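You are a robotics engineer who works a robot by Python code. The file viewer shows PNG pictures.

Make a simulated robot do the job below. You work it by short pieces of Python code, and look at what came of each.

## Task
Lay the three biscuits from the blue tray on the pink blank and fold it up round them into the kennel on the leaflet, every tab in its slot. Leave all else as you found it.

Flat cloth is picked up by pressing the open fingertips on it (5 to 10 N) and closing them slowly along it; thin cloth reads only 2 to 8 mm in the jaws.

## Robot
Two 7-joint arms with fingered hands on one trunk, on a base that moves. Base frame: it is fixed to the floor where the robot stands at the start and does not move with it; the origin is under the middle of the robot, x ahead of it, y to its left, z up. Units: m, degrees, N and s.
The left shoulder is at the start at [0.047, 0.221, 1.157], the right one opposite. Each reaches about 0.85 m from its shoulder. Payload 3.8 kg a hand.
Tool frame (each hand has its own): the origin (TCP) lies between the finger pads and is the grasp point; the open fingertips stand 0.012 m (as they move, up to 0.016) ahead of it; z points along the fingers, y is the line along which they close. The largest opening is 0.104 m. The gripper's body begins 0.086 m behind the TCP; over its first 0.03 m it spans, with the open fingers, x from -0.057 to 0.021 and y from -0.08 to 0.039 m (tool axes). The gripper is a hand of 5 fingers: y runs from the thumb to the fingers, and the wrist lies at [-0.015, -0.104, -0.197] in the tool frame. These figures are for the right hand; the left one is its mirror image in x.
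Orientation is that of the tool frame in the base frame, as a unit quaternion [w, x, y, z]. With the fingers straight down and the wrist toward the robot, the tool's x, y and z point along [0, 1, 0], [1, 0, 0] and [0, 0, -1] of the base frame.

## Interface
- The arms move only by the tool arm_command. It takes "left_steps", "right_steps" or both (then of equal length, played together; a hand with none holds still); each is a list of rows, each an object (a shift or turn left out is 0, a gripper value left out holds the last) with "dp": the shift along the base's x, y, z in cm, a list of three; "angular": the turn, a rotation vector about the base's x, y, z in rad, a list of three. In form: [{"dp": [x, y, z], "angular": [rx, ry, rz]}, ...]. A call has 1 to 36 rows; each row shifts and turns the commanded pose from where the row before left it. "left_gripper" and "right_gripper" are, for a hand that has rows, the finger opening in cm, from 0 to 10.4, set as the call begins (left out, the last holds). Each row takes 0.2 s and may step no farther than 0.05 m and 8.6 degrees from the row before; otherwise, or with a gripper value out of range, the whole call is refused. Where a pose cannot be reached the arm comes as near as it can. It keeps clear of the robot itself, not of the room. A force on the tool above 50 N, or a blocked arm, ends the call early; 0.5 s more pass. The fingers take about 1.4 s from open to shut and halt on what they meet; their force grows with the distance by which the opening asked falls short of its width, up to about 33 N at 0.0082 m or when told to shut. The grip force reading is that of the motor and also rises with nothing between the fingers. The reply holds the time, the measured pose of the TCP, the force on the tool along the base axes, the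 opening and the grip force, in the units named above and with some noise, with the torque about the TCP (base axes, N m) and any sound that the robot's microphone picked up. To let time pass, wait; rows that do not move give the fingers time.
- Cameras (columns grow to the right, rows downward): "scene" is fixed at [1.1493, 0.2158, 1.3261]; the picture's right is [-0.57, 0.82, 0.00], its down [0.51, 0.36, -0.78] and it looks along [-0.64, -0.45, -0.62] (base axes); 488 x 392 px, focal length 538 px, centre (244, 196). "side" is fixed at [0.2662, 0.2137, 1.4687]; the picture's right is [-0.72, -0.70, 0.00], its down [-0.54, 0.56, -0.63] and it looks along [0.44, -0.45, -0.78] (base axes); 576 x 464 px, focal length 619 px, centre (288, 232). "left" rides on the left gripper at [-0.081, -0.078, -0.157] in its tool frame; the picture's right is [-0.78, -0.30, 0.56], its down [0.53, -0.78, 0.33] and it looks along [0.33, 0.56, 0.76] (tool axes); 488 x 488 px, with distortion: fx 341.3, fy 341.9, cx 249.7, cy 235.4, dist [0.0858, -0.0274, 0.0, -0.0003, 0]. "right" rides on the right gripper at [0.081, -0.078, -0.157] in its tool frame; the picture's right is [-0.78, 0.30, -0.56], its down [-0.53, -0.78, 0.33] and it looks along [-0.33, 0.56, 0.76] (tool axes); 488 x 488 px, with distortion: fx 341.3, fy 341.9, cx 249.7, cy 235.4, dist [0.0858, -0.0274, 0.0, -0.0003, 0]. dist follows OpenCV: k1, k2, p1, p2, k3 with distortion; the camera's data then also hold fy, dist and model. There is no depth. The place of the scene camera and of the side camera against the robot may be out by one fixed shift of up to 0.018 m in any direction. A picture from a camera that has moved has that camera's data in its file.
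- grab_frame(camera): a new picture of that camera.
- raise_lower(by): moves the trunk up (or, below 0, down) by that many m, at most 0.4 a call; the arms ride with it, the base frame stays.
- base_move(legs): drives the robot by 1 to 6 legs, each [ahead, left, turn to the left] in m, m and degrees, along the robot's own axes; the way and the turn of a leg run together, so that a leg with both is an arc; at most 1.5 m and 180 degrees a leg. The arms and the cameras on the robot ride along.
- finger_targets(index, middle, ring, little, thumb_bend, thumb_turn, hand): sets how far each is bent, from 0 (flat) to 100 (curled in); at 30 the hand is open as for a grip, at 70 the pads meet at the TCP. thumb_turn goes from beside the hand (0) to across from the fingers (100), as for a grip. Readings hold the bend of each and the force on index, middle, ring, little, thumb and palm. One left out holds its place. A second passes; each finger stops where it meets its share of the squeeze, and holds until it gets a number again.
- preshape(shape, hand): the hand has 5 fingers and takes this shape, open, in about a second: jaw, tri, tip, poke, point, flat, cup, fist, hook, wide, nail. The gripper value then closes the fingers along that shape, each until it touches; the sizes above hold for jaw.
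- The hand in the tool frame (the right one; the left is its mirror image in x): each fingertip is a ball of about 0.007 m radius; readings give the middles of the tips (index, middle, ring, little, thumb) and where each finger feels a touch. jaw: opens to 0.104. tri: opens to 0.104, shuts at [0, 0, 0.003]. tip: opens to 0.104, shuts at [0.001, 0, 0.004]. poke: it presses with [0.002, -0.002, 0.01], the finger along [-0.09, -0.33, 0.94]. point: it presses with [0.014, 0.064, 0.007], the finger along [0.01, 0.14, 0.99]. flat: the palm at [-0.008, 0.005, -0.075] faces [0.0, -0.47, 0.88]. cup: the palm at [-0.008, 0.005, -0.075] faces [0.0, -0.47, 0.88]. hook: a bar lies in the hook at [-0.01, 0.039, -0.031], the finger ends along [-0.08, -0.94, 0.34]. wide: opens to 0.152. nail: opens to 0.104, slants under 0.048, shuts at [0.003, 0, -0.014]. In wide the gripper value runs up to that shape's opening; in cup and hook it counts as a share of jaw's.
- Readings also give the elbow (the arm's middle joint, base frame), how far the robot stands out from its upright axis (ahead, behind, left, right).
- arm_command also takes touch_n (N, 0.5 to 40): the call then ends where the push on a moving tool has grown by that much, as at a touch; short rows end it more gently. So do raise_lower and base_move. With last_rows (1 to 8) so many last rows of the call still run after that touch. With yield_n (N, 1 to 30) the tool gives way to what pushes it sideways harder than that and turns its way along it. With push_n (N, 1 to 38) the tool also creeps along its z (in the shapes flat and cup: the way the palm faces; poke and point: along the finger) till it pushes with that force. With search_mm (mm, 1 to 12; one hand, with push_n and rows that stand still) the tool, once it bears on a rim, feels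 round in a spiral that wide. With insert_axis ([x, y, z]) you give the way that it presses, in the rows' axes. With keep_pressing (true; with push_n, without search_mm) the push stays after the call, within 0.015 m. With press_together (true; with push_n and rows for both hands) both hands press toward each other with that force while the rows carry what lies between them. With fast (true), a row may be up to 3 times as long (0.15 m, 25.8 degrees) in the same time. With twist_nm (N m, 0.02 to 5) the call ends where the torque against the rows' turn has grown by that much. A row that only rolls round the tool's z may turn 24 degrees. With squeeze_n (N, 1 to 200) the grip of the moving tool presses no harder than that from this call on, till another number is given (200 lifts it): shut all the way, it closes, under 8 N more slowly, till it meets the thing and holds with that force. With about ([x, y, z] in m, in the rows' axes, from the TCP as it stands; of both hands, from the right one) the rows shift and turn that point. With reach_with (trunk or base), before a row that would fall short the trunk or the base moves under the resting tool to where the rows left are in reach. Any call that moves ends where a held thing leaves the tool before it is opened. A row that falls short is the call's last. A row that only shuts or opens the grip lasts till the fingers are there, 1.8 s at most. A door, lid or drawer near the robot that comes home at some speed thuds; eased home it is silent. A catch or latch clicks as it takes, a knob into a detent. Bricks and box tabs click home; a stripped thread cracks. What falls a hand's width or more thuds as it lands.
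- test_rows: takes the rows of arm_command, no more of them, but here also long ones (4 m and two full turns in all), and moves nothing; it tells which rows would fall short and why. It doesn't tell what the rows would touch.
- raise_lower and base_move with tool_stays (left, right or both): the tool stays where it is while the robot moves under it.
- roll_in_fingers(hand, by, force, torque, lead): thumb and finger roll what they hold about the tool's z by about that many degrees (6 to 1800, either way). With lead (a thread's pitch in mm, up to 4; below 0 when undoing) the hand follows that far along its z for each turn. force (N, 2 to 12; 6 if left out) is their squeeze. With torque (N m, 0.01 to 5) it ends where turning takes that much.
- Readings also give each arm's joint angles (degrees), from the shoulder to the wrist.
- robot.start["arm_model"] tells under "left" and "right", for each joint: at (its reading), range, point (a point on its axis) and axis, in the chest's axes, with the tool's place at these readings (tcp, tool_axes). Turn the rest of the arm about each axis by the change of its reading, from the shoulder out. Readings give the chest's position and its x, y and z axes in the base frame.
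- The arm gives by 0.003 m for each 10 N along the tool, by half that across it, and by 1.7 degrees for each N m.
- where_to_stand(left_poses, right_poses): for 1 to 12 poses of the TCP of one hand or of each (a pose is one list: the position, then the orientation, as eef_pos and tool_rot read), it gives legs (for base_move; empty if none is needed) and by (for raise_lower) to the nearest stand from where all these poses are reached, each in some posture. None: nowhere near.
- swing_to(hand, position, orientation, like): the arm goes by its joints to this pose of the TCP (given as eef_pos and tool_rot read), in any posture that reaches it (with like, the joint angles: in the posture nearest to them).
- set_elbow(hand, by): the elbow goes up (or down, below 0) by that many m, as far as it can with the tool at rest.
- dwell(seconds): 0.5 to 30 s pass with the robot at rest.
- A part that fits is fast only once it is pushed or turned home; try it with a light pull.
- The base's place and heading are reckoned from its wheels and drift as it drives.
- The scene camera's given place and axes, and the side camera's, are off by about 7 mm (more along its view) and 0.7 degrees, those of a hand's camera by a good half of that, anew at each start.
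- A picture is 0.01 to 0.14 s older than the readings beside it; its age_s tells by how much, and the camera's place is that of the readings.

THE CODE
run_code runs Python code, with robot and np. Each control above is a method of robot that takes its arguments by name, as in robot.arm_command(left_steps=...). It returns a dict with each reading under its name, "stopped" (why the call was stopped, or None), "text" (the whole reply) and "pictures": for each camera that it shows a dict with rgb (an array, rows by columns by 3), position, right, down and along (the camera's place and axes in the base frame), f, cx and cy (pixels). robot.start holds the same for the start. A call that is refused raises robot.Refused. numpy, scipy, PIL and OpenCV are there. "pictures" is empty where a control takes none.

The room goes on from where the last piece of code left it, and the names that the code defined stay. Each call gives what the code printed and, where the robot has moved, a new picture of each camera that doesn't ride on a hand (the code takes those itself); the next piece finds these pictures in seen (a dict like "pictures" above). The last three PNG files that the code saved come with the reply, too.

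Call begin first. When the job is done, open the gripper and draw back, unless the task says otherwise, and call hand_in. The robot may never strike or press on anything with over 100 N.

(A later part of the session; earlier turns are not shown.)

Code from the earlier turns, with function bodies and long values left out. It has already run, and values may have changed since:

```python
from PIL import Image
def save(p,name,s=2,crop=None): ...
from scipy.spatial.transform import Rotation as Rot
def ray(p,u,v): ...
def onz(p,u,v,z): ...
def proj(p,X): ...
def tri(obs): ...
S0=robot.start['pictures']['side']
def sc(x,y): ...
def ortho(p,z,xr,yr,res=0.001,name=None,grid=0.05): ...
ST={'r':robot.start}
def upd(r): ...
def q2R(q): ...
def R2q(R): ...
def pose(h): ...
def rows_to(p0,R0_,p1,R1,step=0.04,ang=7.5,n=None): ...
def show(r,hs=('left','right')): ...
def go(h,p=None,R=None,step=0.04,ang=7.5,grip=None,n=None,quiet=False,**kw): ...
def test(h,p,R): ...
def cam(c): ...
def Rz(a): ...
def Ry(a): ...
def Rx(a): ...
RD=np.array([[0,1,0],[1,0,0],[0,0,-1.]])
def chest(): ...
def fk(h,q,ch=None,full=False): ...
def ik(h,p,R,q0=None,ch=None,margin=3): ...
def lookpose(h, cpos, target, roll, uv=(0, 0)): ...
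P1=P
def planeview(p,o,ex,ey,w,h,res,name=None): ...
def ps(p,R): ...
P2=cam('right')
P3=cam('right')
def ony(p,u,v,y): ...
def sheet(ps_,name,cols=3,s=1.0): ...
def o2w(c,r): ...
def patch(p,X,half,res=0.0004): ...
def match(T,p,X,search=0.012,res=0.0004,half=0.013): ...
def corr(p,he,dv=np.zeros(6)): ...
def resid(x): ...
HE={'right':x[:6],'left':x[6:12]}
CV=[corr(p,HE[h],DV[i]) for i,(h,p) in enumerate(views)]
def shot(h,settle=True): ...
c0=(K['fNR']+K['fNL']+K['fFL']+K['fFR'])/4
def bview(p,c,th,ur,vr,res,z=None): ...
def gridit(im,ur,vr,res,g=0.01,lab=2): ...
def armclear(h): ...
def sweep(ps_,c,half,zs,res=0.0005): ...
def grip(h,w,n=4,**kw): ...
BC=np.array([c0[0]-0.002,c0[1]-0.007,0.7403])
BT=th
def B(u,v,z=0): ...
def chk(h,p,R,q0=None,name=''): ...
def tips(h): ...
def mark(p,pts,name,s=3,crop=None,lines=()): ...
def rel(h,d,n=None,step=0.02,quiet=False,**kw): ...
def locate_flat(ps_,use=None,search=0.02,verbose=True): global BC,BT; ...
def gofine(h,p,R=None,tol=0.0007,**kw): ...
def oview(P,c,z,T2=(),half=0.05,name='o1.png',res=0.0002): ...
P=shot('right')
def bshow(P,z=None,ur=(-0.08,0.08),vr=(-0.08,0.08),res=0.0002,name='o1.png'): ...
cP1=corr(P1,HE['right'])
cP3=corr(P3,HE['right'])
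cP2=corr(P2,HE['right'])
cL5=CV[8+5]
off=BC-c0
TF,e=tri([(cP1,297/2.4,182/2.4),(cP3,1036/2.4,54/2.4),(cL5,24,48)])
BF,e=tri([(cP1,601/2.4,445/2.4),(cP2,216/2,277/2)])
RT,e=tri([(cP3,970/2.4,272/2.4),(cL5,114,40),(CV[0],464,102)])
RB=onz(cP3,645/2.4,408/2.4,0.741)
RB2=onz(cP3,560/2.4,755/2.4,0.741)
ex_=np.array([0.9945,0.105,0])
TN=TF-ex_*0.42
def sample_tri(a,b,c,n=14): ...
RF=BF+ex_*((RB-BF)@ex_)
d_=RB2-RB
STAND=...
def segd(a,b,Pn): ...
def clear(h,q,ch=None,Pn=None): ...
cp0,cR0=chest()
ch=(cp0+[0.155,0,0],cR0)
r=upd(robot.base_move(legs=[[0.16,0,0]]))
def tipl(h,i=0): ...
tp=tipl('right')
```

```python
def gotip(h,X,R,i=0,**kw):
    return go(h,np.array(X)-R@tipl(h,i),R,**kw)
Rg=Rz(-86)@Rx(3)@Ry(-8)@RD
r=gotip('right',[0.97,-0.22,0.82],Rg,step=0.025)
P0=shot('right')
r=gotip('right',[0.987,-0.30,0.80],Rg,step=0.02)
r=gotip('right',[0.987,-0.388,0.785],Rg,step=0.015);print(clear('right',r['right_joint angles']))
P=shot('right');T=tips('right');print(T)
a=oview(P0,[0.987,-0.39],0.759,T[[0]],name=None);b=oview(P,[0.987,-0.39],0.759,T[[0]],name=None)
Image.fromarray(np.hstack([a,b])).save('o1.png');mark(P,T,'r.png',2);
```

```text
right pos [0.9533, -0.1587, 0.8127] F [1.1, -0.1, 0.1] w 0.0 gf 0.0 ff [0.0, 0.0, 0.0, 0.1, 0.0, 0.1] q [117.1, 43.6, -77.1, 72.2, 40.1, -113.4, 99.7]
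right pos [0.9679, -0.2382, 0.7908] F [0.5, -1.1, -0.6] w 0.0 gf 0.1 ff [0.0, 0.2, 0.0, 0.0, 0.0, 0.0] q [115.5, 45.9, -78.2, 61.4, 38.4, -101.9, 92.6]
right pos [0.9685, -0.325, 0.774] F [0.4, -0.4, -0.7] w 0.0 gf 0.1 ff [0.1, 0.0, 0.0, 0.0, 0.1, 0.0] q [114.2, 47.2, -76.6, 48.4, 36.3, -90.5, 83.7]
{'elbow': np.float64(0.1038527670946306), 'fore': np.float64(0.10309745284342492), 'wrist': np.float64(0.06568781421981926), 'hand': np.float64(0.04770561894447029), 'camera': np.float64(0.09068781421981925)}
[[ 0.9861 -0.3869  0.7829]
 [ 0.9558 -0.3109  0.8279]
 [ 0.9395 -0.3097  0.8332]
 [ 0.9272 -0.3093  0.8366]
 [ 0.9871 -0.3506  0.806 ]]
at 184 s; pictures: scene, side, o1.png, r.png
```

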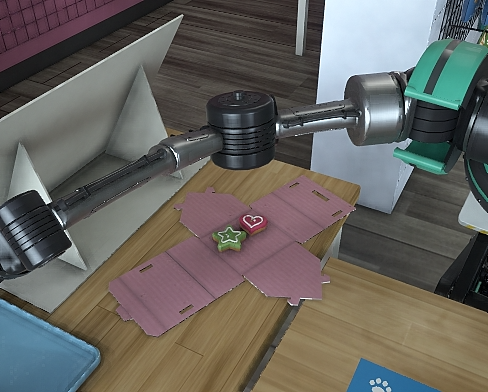

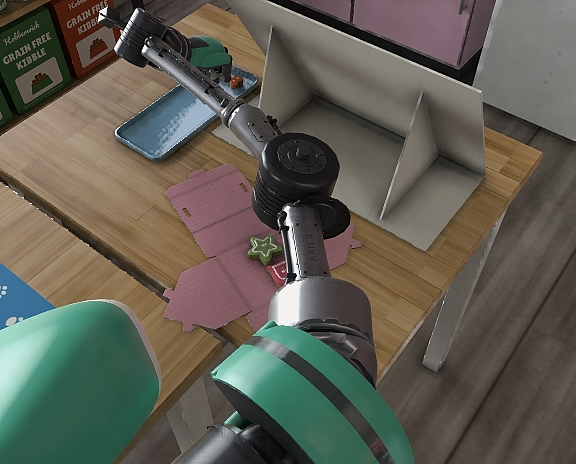

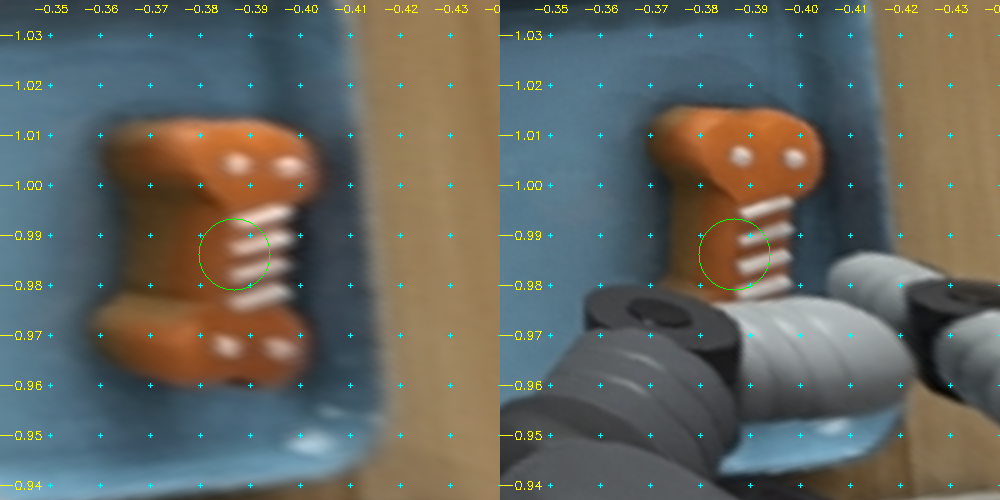

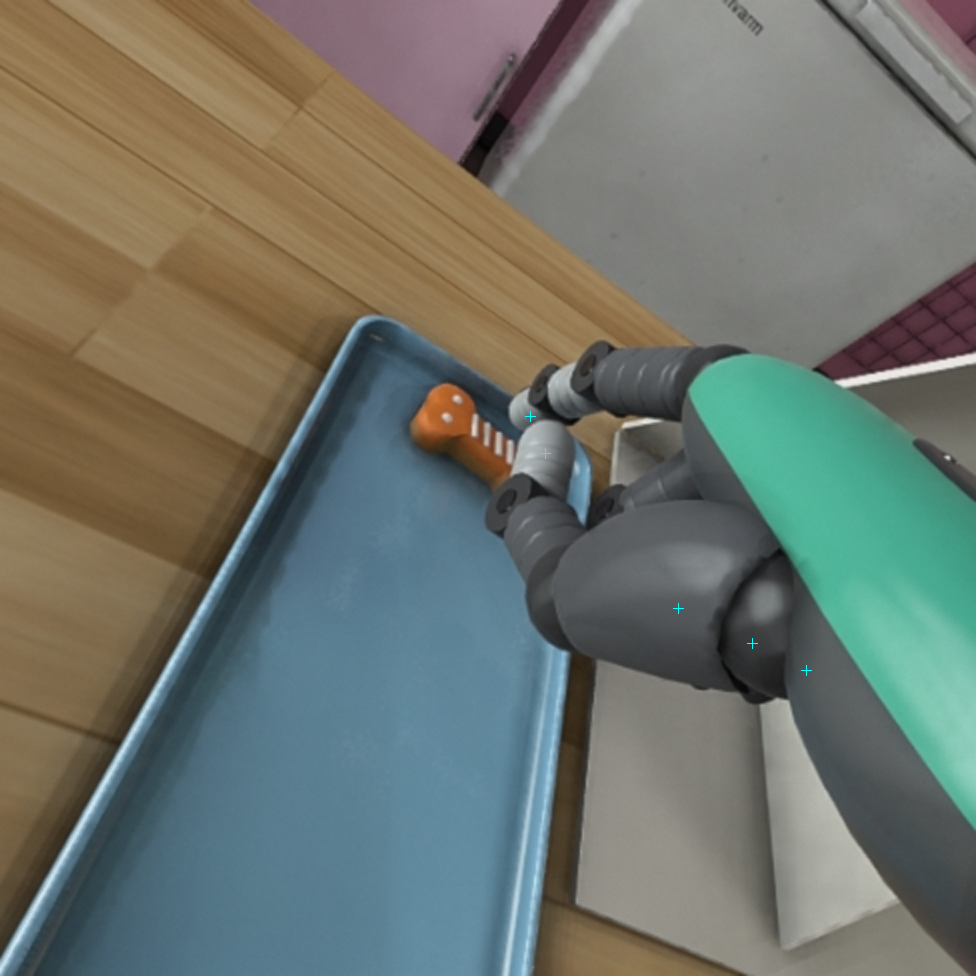

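```python
r=rel('right',[0.001,-0.011,-0.008],n=3)
r=rel('right',[0,0,-0.014],n=10,touch_n=1.5);print(tips('right')[0])
r=rel('right',[-0.002,0.02,0],n=10,push_n=2);print(tips('right')[0])
P=shot('right');T=tips('right');show(ST['r'],['right'])
oview(P,[0.987,-0.38],0.759,T[[0]]);mark(P,T,'r.png',3,(120,120,380,380));
```

```text
right pos [0.9708, -0.3365, 0.7681] F [-0.2, 0.2, 0.5] w 0.0 gf 0.1 ff [0.0, 0.0, 0.0, 0.0, 0.0, 0.0] q [113.6, 46.4, -76.4, 45.2, 36.0, -87.9, 82.7]
right pos [0.9714, -0.3363, 0.7539] F [0.0, 0.2, 1.4] w 0.0 gf 0.0 ff [0.7, 0.0, 0.0, 0.0, 0.0, 0.1] q [112.0, 46.4, -76.2, 45.2, 35.8, -87.0, 83.7]
[ 0.9887 -0.3982  0.7634]
right pos [0.9697, -0.3176, 0.7521] F [0.3, -2.0, 2.4] w 0.0961 gf 0.1 ff [3.4, 0.0, 0.0, 0.1, 0.1, 0.1] q [111.0, 47.5, -75.9, 50.6, 35.3, -89.9, 86.7]
[ 0.987  -0.3794  0.7621]
right pos [0.9697, -0.3176, 0.7522] F [0.3, -2.0, 3.3] w 0.0961 gf 0.0 ff [4.0, 0.0, 0.0, 0.0, 0.1, 0.0] q [111.0, 47.5, -75.9, 50.6, 35.3, -89.9, 86.7]
at 191 s; pictures: scene, side, o1.png, r.png
```

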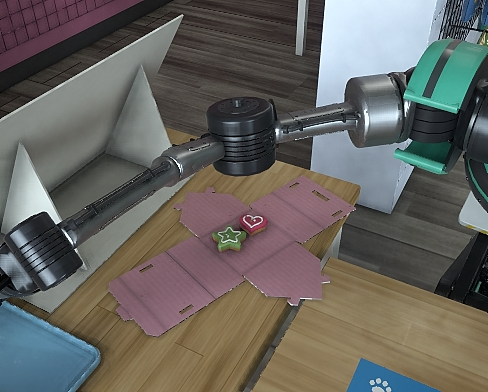

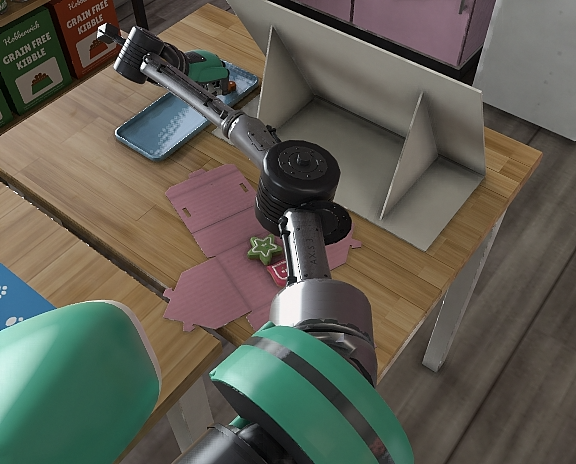

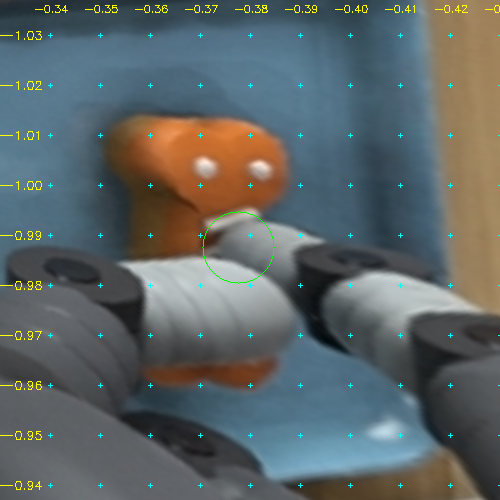

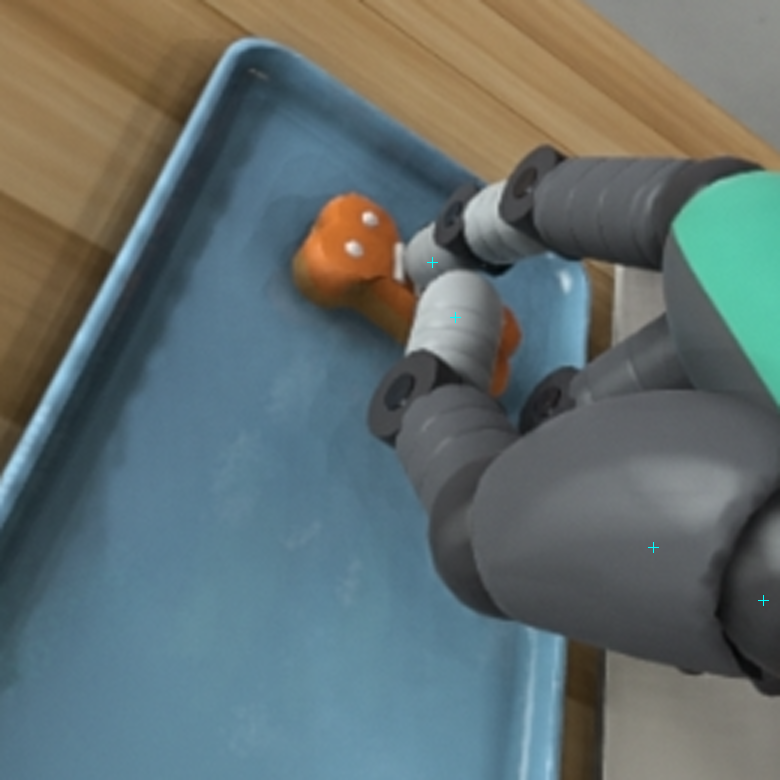

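```python
r=rel('right',[-0.010,0.115,0],n=30,push_n=1.6);print(tips('right')[0])
r=rel('right',[0,0,0.05],n=5)
P=shot('right')
r=upd(robot.preshape(shape='tip',hand='right'))
Rg=Rz(-87)@Rx(8)@RD
chk('right',[0.977,-0.26,0.757],Rg)
r=go('right',[0.975,-0.24,0.81],Rg,grip=4.0,step=0.02);print(clear('right',r['right_joint angles']))
P=shot('right');T=tips('right')
oview(P,[0.977,-0.26],0.757,T[[0,4]]);mark(P,T,'r.png',2);
```

```text
right pos [0.9602, -0.2037, 0.752] F [-0.1, -0.8, 4.8] w 0.0961 gf 0.0 ff [4.5, 0.0, 0.0, 0.0, 0.0, 0.0] q [107.6, 46.1, -73.3, 69.1, 34.4, -105.0, 98.7]
[ 0.9778 -0.2639  0.7627]
right pos [0.9597, -0.2057, 0.8003] F [0.1, -0.6, -0.3] w 0.0 gf 0.1 ff [0.0, 0.1, 0.1, 0.0, 0.1, 0.1] q [112.0, 45.1, -71.3, 67.5, 34.2, -108.5, 94.0]
 err 0.000 0.0 [108.  48. -68.  58.  39. -95.  92.] elbow [ 0.6  -0.17  0.9 ] wrist [ 0.93 -0.16  0.95]
right pos [0.9758, -0.2366, 0.8097] F [0.6, 0.4, -0.5] w 0.0548 gf 0.0 ff [0.1, 0.0, 0.0, 0.1, 0.1, 0.1] q [112.8, 45.9, -66.1, 59.4, 37.9, -101.4, 90.4]
{'elbow': np.float64(0.11830747249791188), 'fore': np.float64(0.14693444988873347), 'wrist': np.float64(0.10526313005462953), 'hand': np.float64(0.0932289199744628), 'camera': np.float64(0.13026313005462953)}
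at 201 s; pictures: scene, side, o1.png, r.png
```

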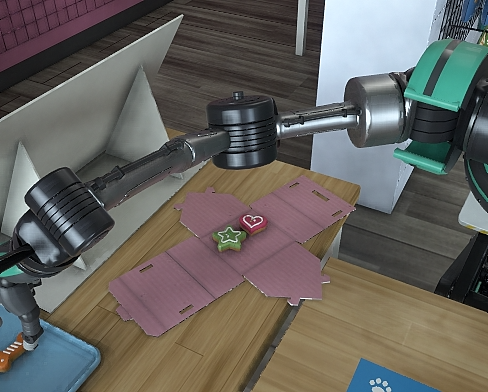

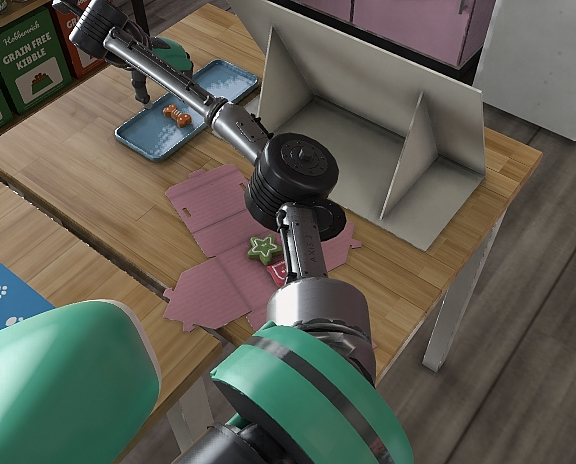

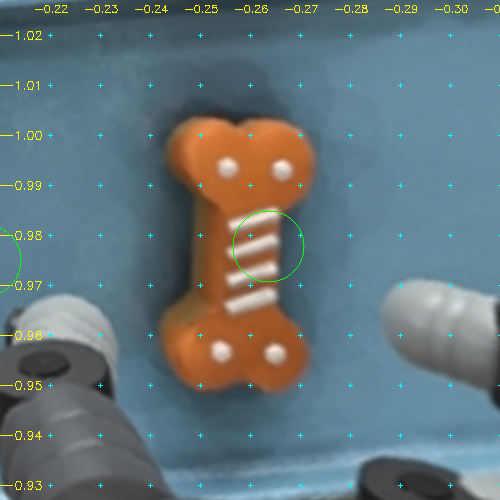

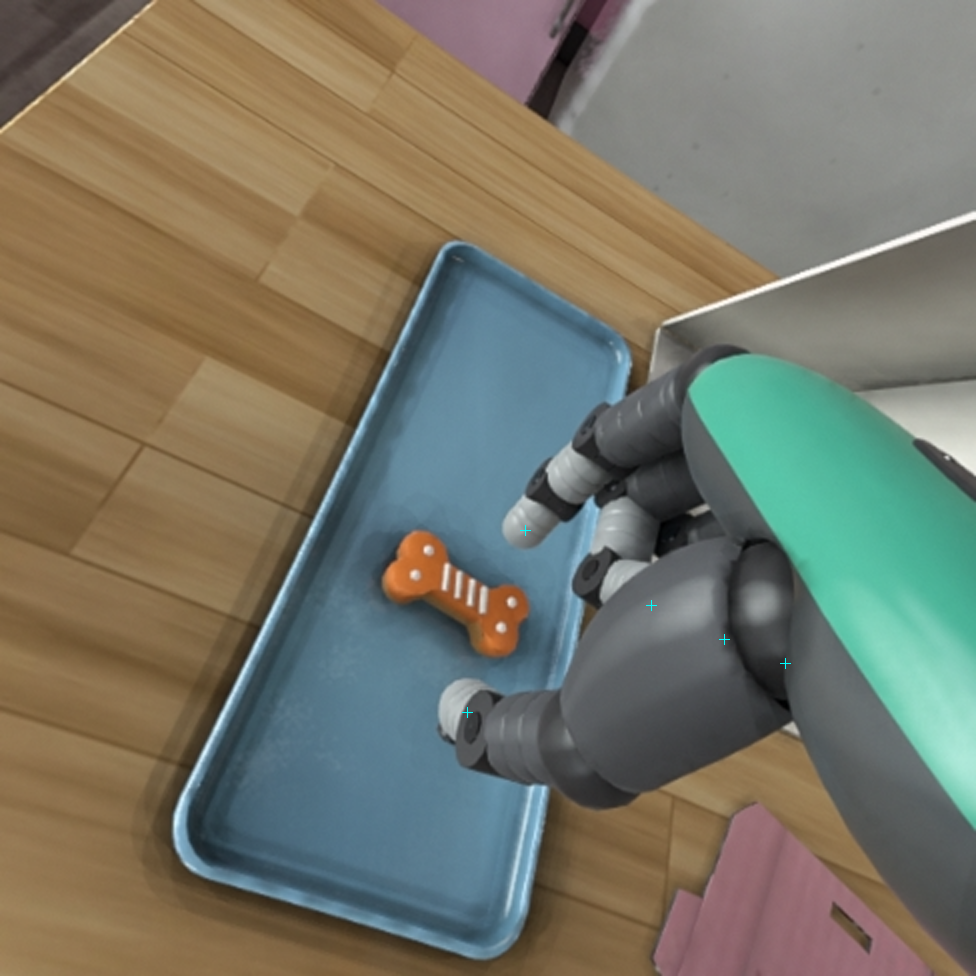

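```python
Rg=Rz(-91)@Rx(2)@RD
r=go('right',[0.9755,-0.2595,0.778],Rg,step=0.012)
e=np.array([0.9755,-0.2595,0.757])-pose('right')[0]
r=rel('right',e,n=8,touch_n=2.5)
P=shot('right');T=tips('right');print(T[[0,4]]);a=oview(P,[0.977,-0.26],0.757,T[[0,4]],name=None)
r=grip('right',0,8,squeeze_n=6);show(r,['right'])
r=rel('right',[0,0,0.018],n=5)
P=shot('right');mark(P,[],'r.png',3,(120,180,380,440));Image.fromarray(a).save('o1.png')
```

```text
right pos [0.9751, -0.2594, 0.7781] F [-0.1, -0.2, -0.3] w 0.0413 gf 0.1 ff [0.0, 0.0, 0.0, 0.1, 0.0, 0.0] q [113.4, 39.2, -67.9, 43.3, 36.0, -99.8, 86.0]
right pos [0.9761, -0.2605, 0.7578] F [-0.5, -0.2, 1.1] w 0.0413 gf 0.0 ff [0.1, 0.1, 0.1, 0.0, 0.1, 0.0] q [110.9, 39.7, -67.5, 44.3, 35.9, -98.4, 87.5]
[[ 0.9757 -0.2879  0.7542]
 [ 0.9773 -0.2317  0.7552]]
right pos [0.9764, -0.2605, 0.7583] F [0.1, -0.7, 0.1] w 0.0072 gf 6.3 ff [5.9, 0.1, 0.1, 0.0, 6.0, 0.0] q [111.0, 39.6, -67.5, 44.0, 35.9, -98.3, 87.5]
right pos [0.9764, -0.2609, 0.7762] F [-0.3, -0.5, 0.2] w 0.0072 gf 6.1 ff [6.0, 0.1, 0.1, 0.0, 6.0, 0.0] q [112.9, 39.1, -67.1, 43.2, 35.3, -99.6, 86.0]
at 210 s; pictures: scene, side, r.png, o1.png
```

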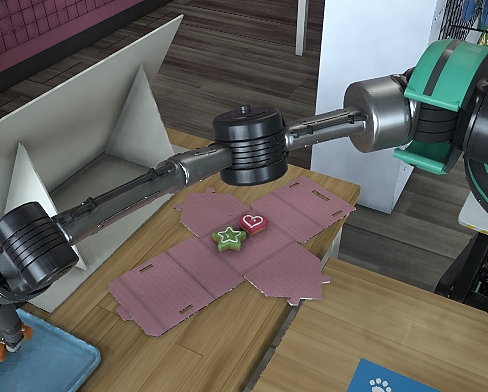

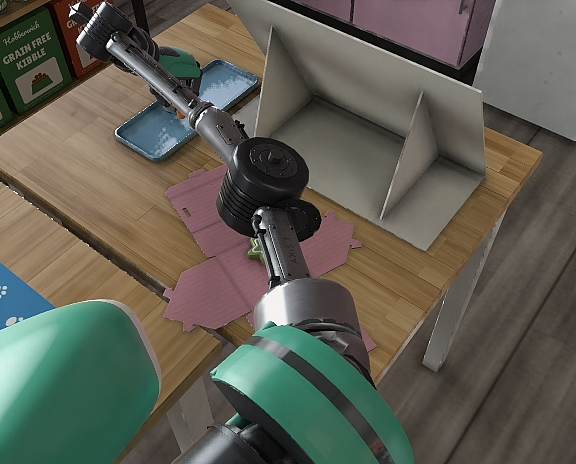

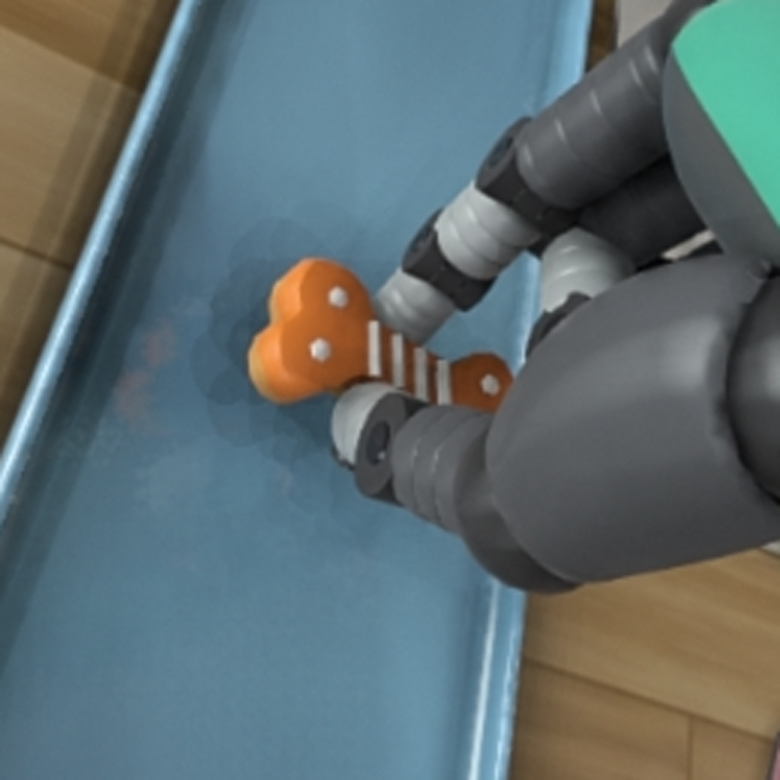

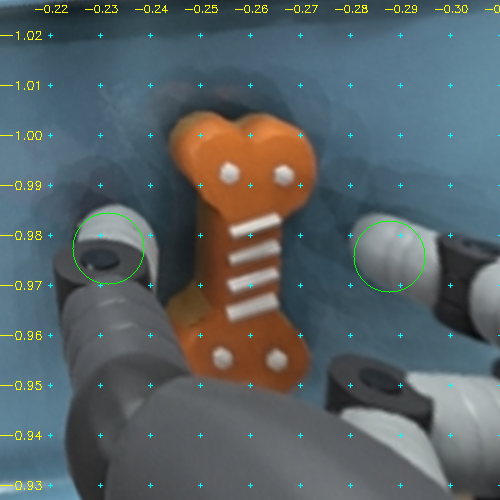

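```python
r=rel('right',[0,0,0.03],n=3)
r=go('right',[0.92,-0.19,0.81],Rz(-85)@RD,step=0.02)
r=upd(robot.base_move(legs=[[-0.19,0,0]]));show(r,['right']);print(r['robot x, y, heading'])
r=go('right',[0.68,-0.15,0.81],Rz(-75)@RD,step=0.02)
r=upd(robot.raise_lower(by=0.12,tool_stays='both'));show(r);print(r['chest position'])
for yaw in (-90,-100): chk('right',B(-19,24,15),Rz(yaw)@RD);chk('right',B(-19,24,55),Rz(yaw)@RD)
P=shot('right');locate_flat([P]);mark(P,[B(u,v) for u in(-55,55) for v in (-50,50)],'r.png',2);
```

```text
right pos [0.978, -0.2598, 0.806] F [0.4, 0.3, -0.6] w 0.008 gf 6.0 ff [6.1, 0.1, 0.0, 0.1, 6.2, 0.0] q [117.7, 38.0, -70.2, 40.6, 37.1, -100.7, 84.1]
right pos [0.9189, -0.1915, 0.809] F [-0.2, 0.2, 0.3] w 0.008 gf 6.0 ff [6.1, 0.0, 0.0, 0.1, 6.0, 0.0] q [110.9, 51.0, -66.1, 76.5, 42.0, -115.2, 92.5]
right pos [0.7367, -0.1875, 0.8084] F [-0.3, 0.6, -0.5] w 0.008 gf 6.2 ff [6.1, 0.0, 0.0, 0.0, 6.2, 0.1] q [110.9, 50.9, -66.1, 76.2, 42.1, -115.1, 92.3]
[0.0726, 0.253, -0.5]
right pos [0.6789, -0.151, 0.8127] F [-0.1, 0.5, -1.4] w 0.008 gf 6.5 ff [6.0, 0.1, 0.0, 0.0, 6.2, 0.0] q [113.5, 62.7, -71.1, 99.4, 52.9, -115.8, 97.3]
left pos [0.5597, 0.531, 0.9304] F [0.4, 0.7, -1.3] w 0.1034 gf 0.0 ff [0.1, 0.0, 0.0, 0.1, 0.0, 0.0] q [85.3, 83.8, -58.6, 130.5, 70.1, -75.9, 47.5]
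right pos [0.6805, -0.1495, 0.8106] F [-0.3, -0.4, 0.6] w 0.008 gf 5.8 ff [6.0, 0.0, 0.0, 0.0, 6.1, 0.1] q [93.3, 54.8, -84.3, 85.3, 48.6, -96.3, 104.2]
[0.1153, 0.2541, 1.0729]
 err 0.000 0.0 [  87.   53.  -85.   91.   50. -104.  127.] elbow [ 0.34 -0.18  1.01] wrist [ 0.62 -0.01  0.95]
 err 0.000 0.0 [  90.   54.  -83.   93.   52. -109.  125.] elbow [ 0.34 -0.19  1.02] wrist [ 0.62 -0.01  0.99]
 err 0.000 0.0 [  86.   49.  -83.   86.   53. -109.  133.] elbow [ 0.35 -0.17  1.  ] wrist [ 0.63 -0.    0.95]
 err 0.000 0.0 [  90.   51.  -82.   88.   54. -113.  132.] elbow [ 0.35 -0.18  1.02] wrist [ 0.63 -0.    0.99]
blank [ 0.6428 -0.1398  0.7403] -15.19 n 5 med res mm 0.45
at 219 s; pictures: scene, side, r.png
```

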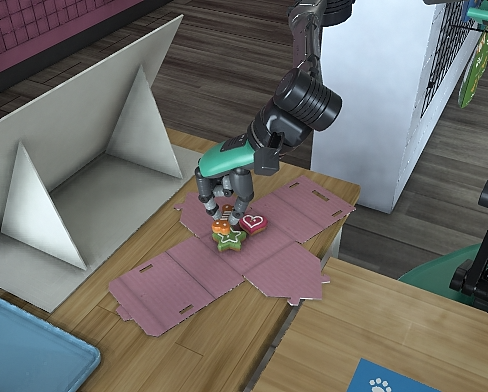

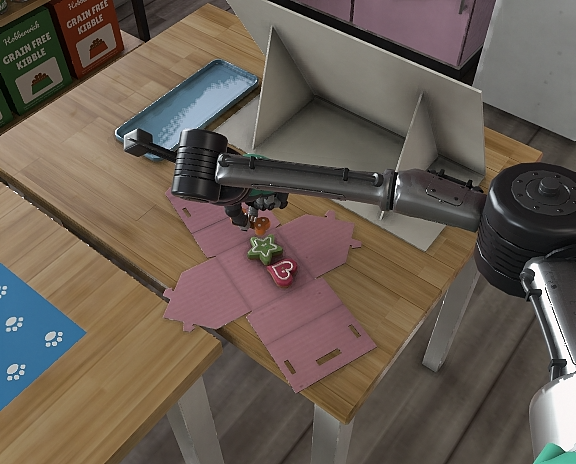

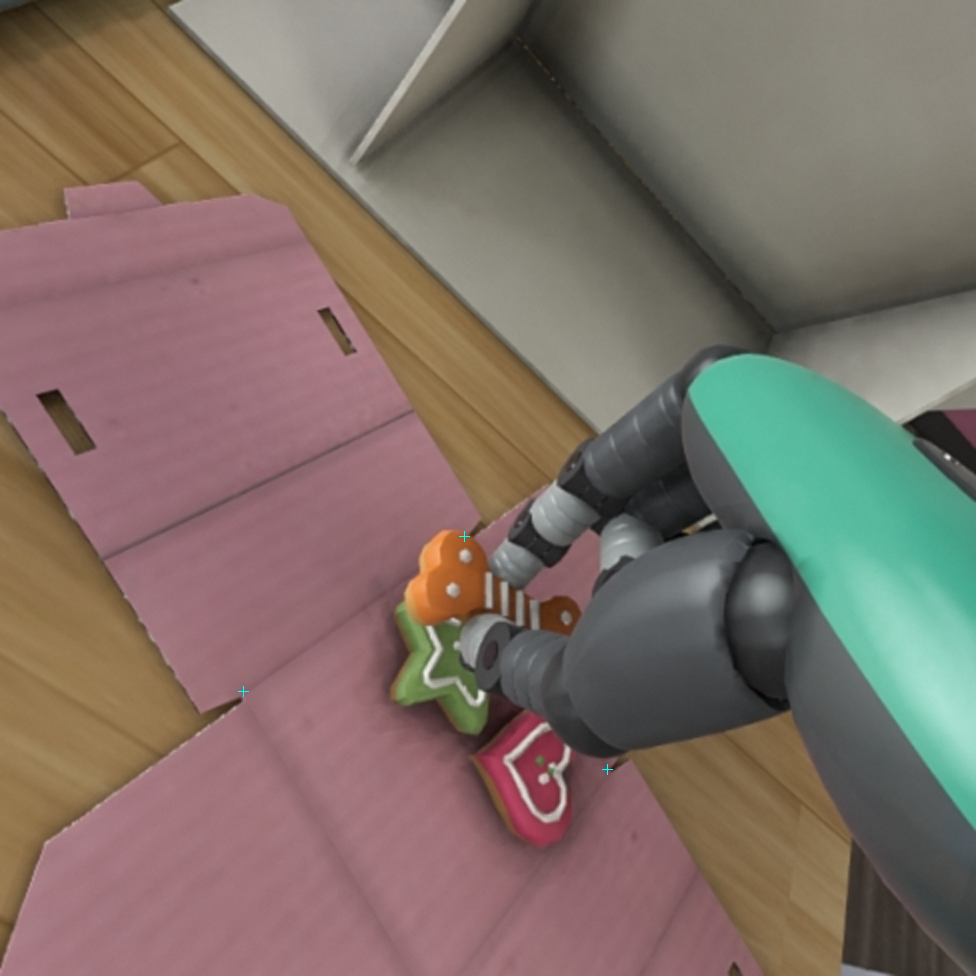

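```python
Rp=Rz(-97)@Rx(2)@RD
r=go('right',B(-16,25,55),Rp,step=0.015)
P=shot('right');locate_flat([P])
r=go('right',B(-16,25,27),Rp,step=0.01)
r=rel('right',[0,0,-0.018],n=9,touch_n=1.5);print(tips('right')[[0,4]])
r=grip('right',1.6,5);show(r,['right'])
r=rel('right',[0,0,0.05],n=8)
r=go('right',[0.63,-0.19,0.87],Rz(-25)@RD)
P=shot('right');locate_flat([P]);bshow(P,0.750);
```

```text
right pos [0.632, -0.1132, 0.7945] F [-0.5, 0.2, -0.3] w 0.008 gf 5.4 ff [6.1, 0.0, 0.0, 0.1, 6.1, 0.0] q [88.4, 52.0, -82.3, 90.2, 51.8, -110.1, 130.9]
blank [ 0.6422 -0.1399  0.7403] -15.26 n 11 med res mm 0.5
right pos [0.6346, -0.1112, 0.7682] F [0.8, 0.6, -0.2] w 0.008 gf 6.4 ff [6.1, 0.0, 0.1, 0.1, 6.2, 0.0] q [85.8, 50.8, -82.6, 88.3, 50.7, -107.6, 132.3]
STOPPED: stopped in row 9 (right hand): the force on the tool changed by as much as was asked; the commanded pose now lies on the row's line, as far along as the tool got
right pos [0.6347, -0.1098, 0.7548] F [-0.6, 0.3, 1.6] w 0.0085 gf 5.8 ff [6.4, 0.1, 0.1, 0.1, 6.2, 0.1] q [84.4, 50.3, -82.8, 87.3, 49.9, -106.1, 132.6]
[[ 0.6345 -0.1197  0.7512]
 [ 0.637  -0.0989  0.7516]]
right pos [0.6348, -0.11, 0.7547] F [-0.6, 0.5, 1.1] w 0.0154 gf 0.1 ff [1.3, 0.1, 0.0, 0.0, 0.1, 0.1] q [84.4, 50.3, -82.8, 87.3, 49.9, -106.1, 132.6]
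right pos [0.6351, -0.111, 0.804] F [0.7, 0.0, 0.6] w 0.0169 gf 0.1 ff [0.0, 0.1, 0.0, 0.0, 0.0, 0.0] q [87.8, 51.7, -79.8, 90.2, 51.4, -111.7, 130.4]
right pos [0.628, -0.1903, 0.87] F [-0.1, 0.2, 0.2] w 0.0169 gf 0.1 ff [0.1, 0.1, 0.0, 0.0, 0.0, 0.1] q [91.4, 83.1, -77.2, 105.8, 59.8, -66.7, 52.7]
blank [ 0.6438 -0.1369  0.7403] -15.2 n 10 med res mm 0.19
at 231 s; pictures: scene, side, o1.png
```

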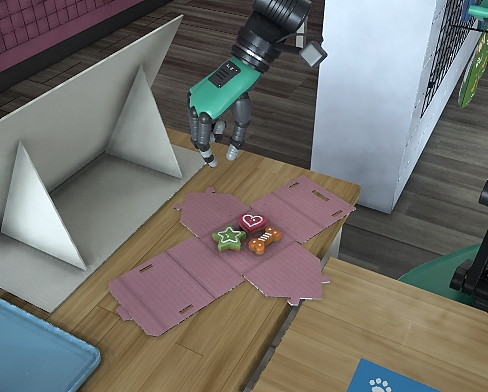

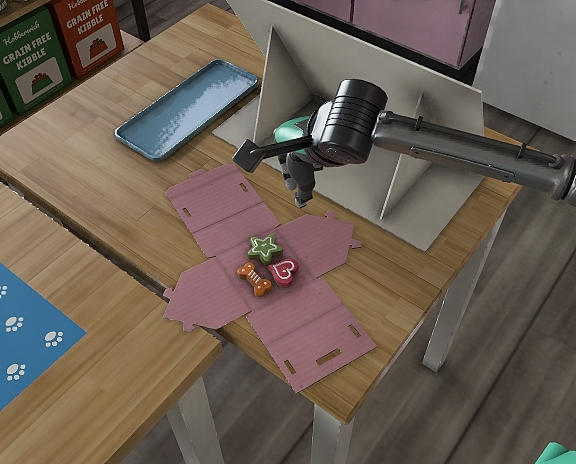

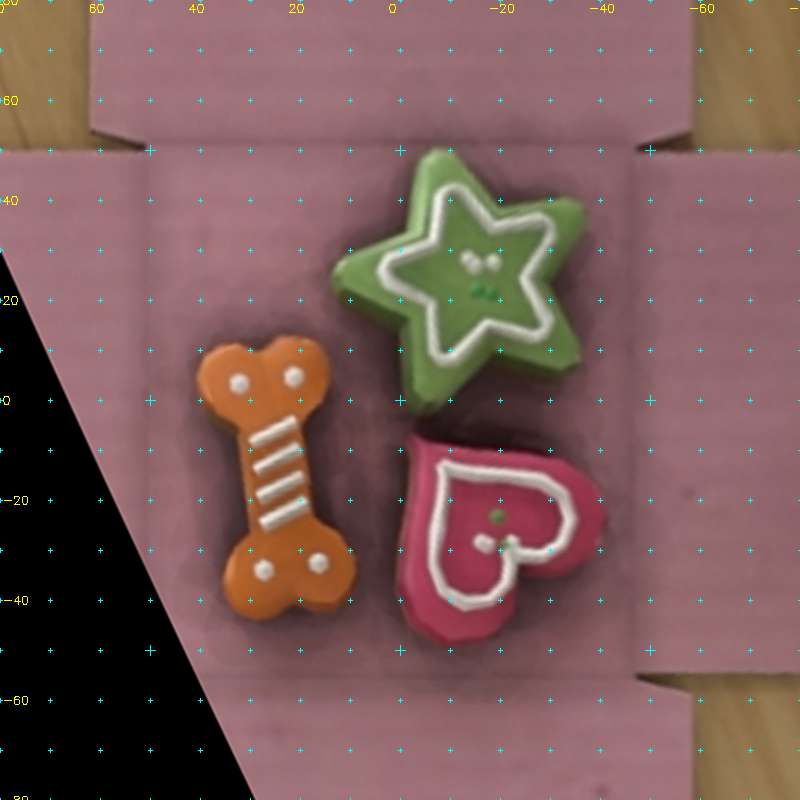

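```python
r=go('right',[0.53,0.02,0.93],RD);armclear('right')
r=upd(robot.base_move(legs=[[-0.05,-0.38,0]]));show(r);print(r['robot x, y, heading'],r['right_elbow'],r['stands out'])
```

```text
right pos [0.531, 0.0226, 0.9297] F [0.7, -0.3, 0.0] w 0.0169 gf 0.1 ff [0.1, 0.0, 0.1, 0.1, 0.1, 0.0] q [96.1, 79.2, -71.0, 136.9, 66.8, -79.3, 58.0]
elbow [ 0.23  -0.25   1.072] wrist [0.428 0.008 1.128]
left pos [0.5064, 0.1648, 0.9303] F [-0.5, 0.7, 0.0] w 0.1034 gf 0.1 ff [0.0, 0.1, 0.0, 0.0, 0.0, 0.1] q [84.2, 83.6, -59.6, 130.2, 69.0, -74.8, 47.8]
right pos [0.4784, -0.345, 0.929] F [0.3, -0.2, -0.1] w 0.0169 gf 0.1 ff [0.1, 0.1, 0.0, 0.1, 0.0, 0.1] q [96.0, 79.3, -70.9, 136.9, 67.1, -79.1, 57.9]
[0.0237, -0.1105, -0.5] [0.1757, -0.6162, 1.0718] [0.558, 0.38, 0.578, 0.571]
at 242 s; pictures: scene, side
```

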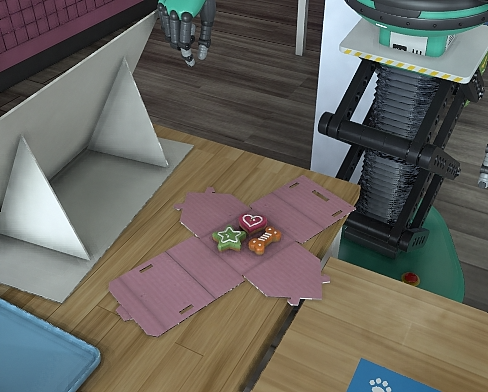

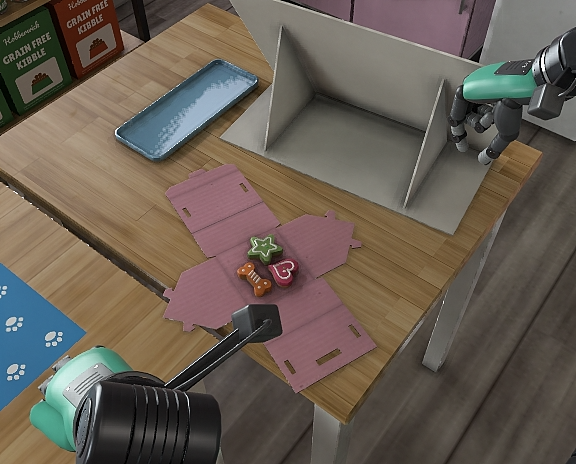

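```python
r=rel('right',[-0.01,0.04,0],n=4)
r=rel('right',[-0.02,0.07,0],n=3)
S1=cam('side');C1=cam('scene')
a=ortho(S0,0.741,(0.42,1.1),(-0.65,-0.2),0.001,None,0.05);b=ortho(S1,0.741,(0.42,1.1),(-0.65,-0.2),0.001,None,0.05)
Image.fromarray(np.hstack([a,b])).resize((1350,1020)).save('o1.png')
for nm,p0_,p1_ in (('near plate corner',(428,252),(453,235)),('far plate corner',(211,132),(220,137))):
    print(nm,onz(S0,*p0_,0.741),onz(S1,*p1_,0.741),onz(S1,*p1_,0.741)-onz(S0,*p0_,0.741))
```

```text
right pos [0.4687, -0.3046, 0.9294] F [-0.1, 0.4, -0.1] w 0.0169 gf 0.1 ff [0.1, 0.1, 0.0, 0.1, 0.1, 0.0] q [96.1, 72.3, -70.6, 139.1, 64.7, -84.5, 65.4]
right pos [0.4468, -0.2353, 0.9298] F [0.4, -0.1, 0.1] w 0.0169 gf 0.0 ff [0.0, 0.0, 0.0, 0.0, 0.1, 0.1] q [98.2, 57.5, -72.9, 140.6, 61.8, -94.1, 78.3]
near plate corner [ 0.5038 -0.3268  0.741 ] [ 0.4959 -0.3795  0.741 ] [-0.0079 -0.0527 -0.    ]
far plate corner [ 0.9314 -0.2772  0.741 ] [ 0.9106 -0.2797  0.741 ] [-0.0208 -0.0025  0.    ]
at 244 s; pictures: scene, side, o1.png
```

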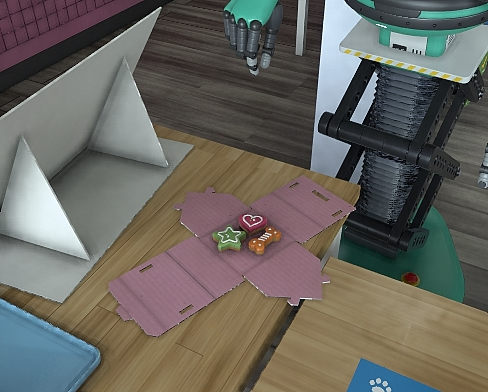

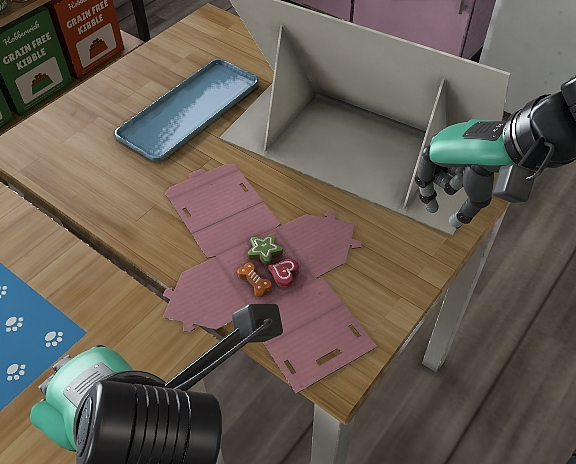

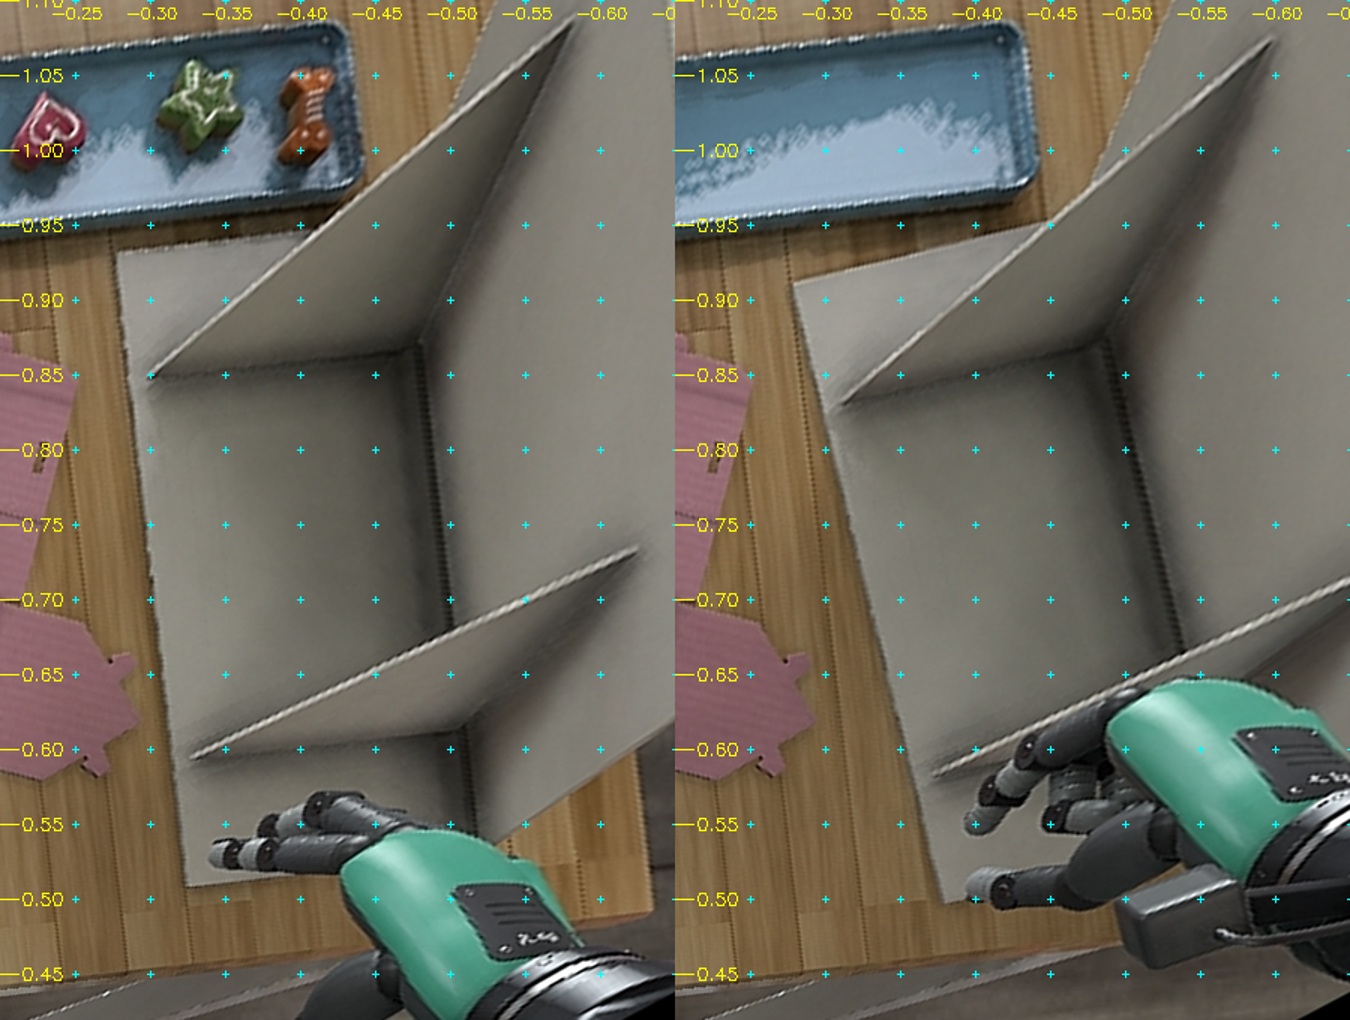

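```python
STAND0=STAND.copy()
a0=np.array([0.4951,-0.3119,0]);b0=np.array([0.9142,-0.2686,0]);a1=a0+[-0.008,-0.052,0];b1=b0+[-0.019,-0.0025,0]
dth=np.degrees(np.arctan2(*(b1-a1)[1::-1])-np.arctan2(*(b0-a0)[1::-1]));print(dth)
STAND=(STAND0-(a0+b0)/2)@Rz(dth).T+(a1+b1)/2
r=upd(robot.preshape(shape='nail',hand='right'))
r=go('right',[0.50,-0.17,0.90],RD,grip=4.0)
r=upd(robot.preshape(shape='nail',hand='left'));r=grip('left',4.0,5)
tgt=pose('right')[0]+[0,0,0.012]
res=[]
for cp in ([0.50,-0.01,0.92],[0.50,0.0,0.95],[0.47,0.0,0.93]):
  for roll in range(-180,180,20):
    p,R=lookpose('left',np.array(cp),tgt,roll,(0.42,-0.42))
    q,e1,e2=ik('left',p,R,margin=3)
    if e1<0.003 and e2<1:
        res.append((np.degrees(Rot.from_matrix(R@RD.T).magnitude()),cp,roll,p,R,q))
res.sort(key=lambda t:t[0])
for x in res[:12]: print(round(x[0]),x[1:4],x[4][:,2],x[5].round(0),np.linalg.norm(x[3]-tgt).round(3))
```

```text
6.912262749614422
right pos [0.5025, -0.1683, 0.8999] F [-0.2, -0.5, 0.0] w 0.0415 gf 0.0 ff [0.0, 0.0, 0.0, 0.0, 0.1, 0.0] q [97.1, 40.6, -79.3, 125.4, 53.7, -93.0, 80.1]
69 ([0.47, 0.0, 0.93], -20, array([ 0.5209, -0.131 ,  0.7972])) [-0.3326 -0.752  -0.5691] [ 47.  40. -51.  96. 112. -39. -12.] 0.123
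69 ([0.47, 0.0, 0.93], 0, array([ 0.5592, -0.1257,  0.8132])) [-0.1411 -0.7034 -0.6966] [ 51.  39. -50.  94. 111. -38. -29.] 0.123
70 ([0.5, 0.0, 0.95], -20, array([ 0.5273, -0.1216,  0.8021])) [-0.4583 -0.6126 -0.6439] [ 55.  36. -51.  88. 110. -55. -12.] 0.123
72 ([0.5, 0.0, 0.95], 0, array([ 0.566 , -0.1249,  0.8179])) [-0.2614 -0.5833 -0.769 ] [ 58.  33. -50.  85. 109. -53. -30.] 0.123
72 ([0.5, 0.0, 0.95], -40, array([ 0.4855, -0.1214,  0.8002])) [-0.5994 -0.6547 -0.4605] [ 50.  39. -51.  94. 111. -56.   6.] 0.123
73 ([0.47, 0.0, 0.93], -40, array([ 0.4797, -0.1383,  0.7952])) [-0.4681 -0.7968 -0.3821] [ 43.  42. -50. 100. 112. -41.   6.] 0.123
74 ([0.47, 0.0, 0.93], 20, array([ 0.59  , -0.1231,  0.8415])) [ 0.0833 -0.6568 -0.7495] [ 55.  39. -51.  94. 113. -35. -46.] 0.123
77 ([0.5, -0.01, 0.92], -20, array([ 0.5275, -0.1548,  0.7947])) [-0.4574 -0.7127 -0.5318] [ 49.  29. -46.  83. 115. -54. -22.] 0.121
78 ([0.5, -0.01, 0.92], 0, array([ 0.5662, -0.1553,  0.8109])) [-0.2603 -0.7048 -0.6599] [ 54.  28. -48.  80. 118. -51. -41.] 0.121
79 ([0.5, 0.0, 0.95], 20, array([ 0.5968, -0.1309,  0.8456])) [-0.0324 -0.5702 -0.8209] [ 62.  32. -50.  84. 110. -51. -47.] 0.123
79 ([0.5, 0.0, 0.95], -60, array([ 0.4455, -0.1244,  0.8123])) [-0.6677 -0.7044 -0.241 ] [ 48.  43. -52. 100. 114. -56.  25.] 0.123
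80 ([0.5, -0.01, 0.92], -40, array([ 0.4857, -0.155 ,  0.7928])) [-0.5987 -0.7233 -0.3441] [ 48.  33. -51.  88. 119. -53.  -5.] 0.121
at 250 s; pictures: scene, side
```

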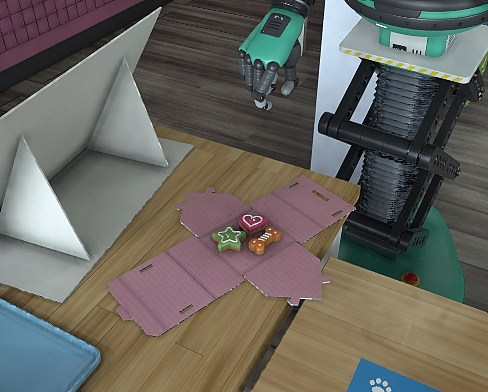

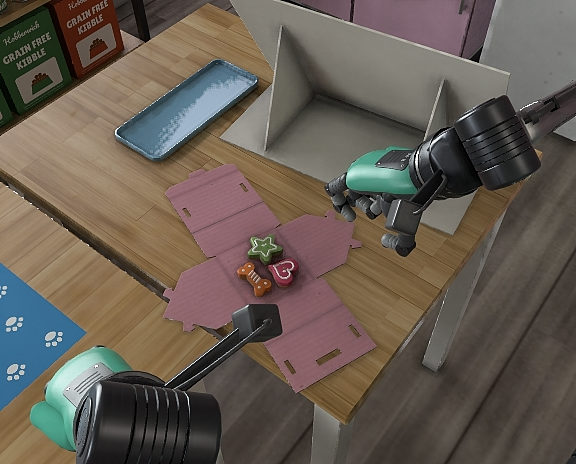

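```python
r=rel('right',[0,0,0.05],n=2)
x=res[1]
r=go('left',x[3]+[0,0.12,0.05],x[4])
r=go('left',x[3]+[0,0,0.05],x[4],step=0.02)
P=shot('left');T=tips('right');uv=proj(P,pose('right')[0]).astype(int);print(uv)
cr=(max(uv[0]-110,0),max(uv[1]-110,0),min(uv[0]+90,488),uv[1]+90)
mark(P,list(T[[0,4]])+[pose('right')[0]],'l.png',6,cr);save(P,'l2.png',2)
```

```text
right pos [0.5024, -0.1688, 0.9486] F [-0.4, 0.3, 0.5] w 0.0406 gf 0.1 ff [0.1, 0.1, 0.0, 0.1, 0.0, 0.0] q [101.0, 39.4, -74.2, 123.9, 59.9, -97.1, 78.0]
left pos [0.5603, -0.0048, 0.8621] F [-0.5, 0.4, -0.7] w 0.0404 gf 0.0 ff [0.0, 0.1, 0.0, 0.1, 0.1, 0.0] q [59.4, 59.4, -55.4, 95.9, 138.8, -43.5, -42.5]
left pos [0.558, -0.1248, 0.865] F [-0.6, 0.9, -0.4] w 0.0404 gf 0.0 ff [0.0, 0.0, 0.1, 0.0, 0.0, 0.0] q [68.3, 47.5, -66.7, 99.3, 123.7, -29.8, -26.4]
[373 129]
at 256 s; pictures: scene, side, l.png, l2.png
```

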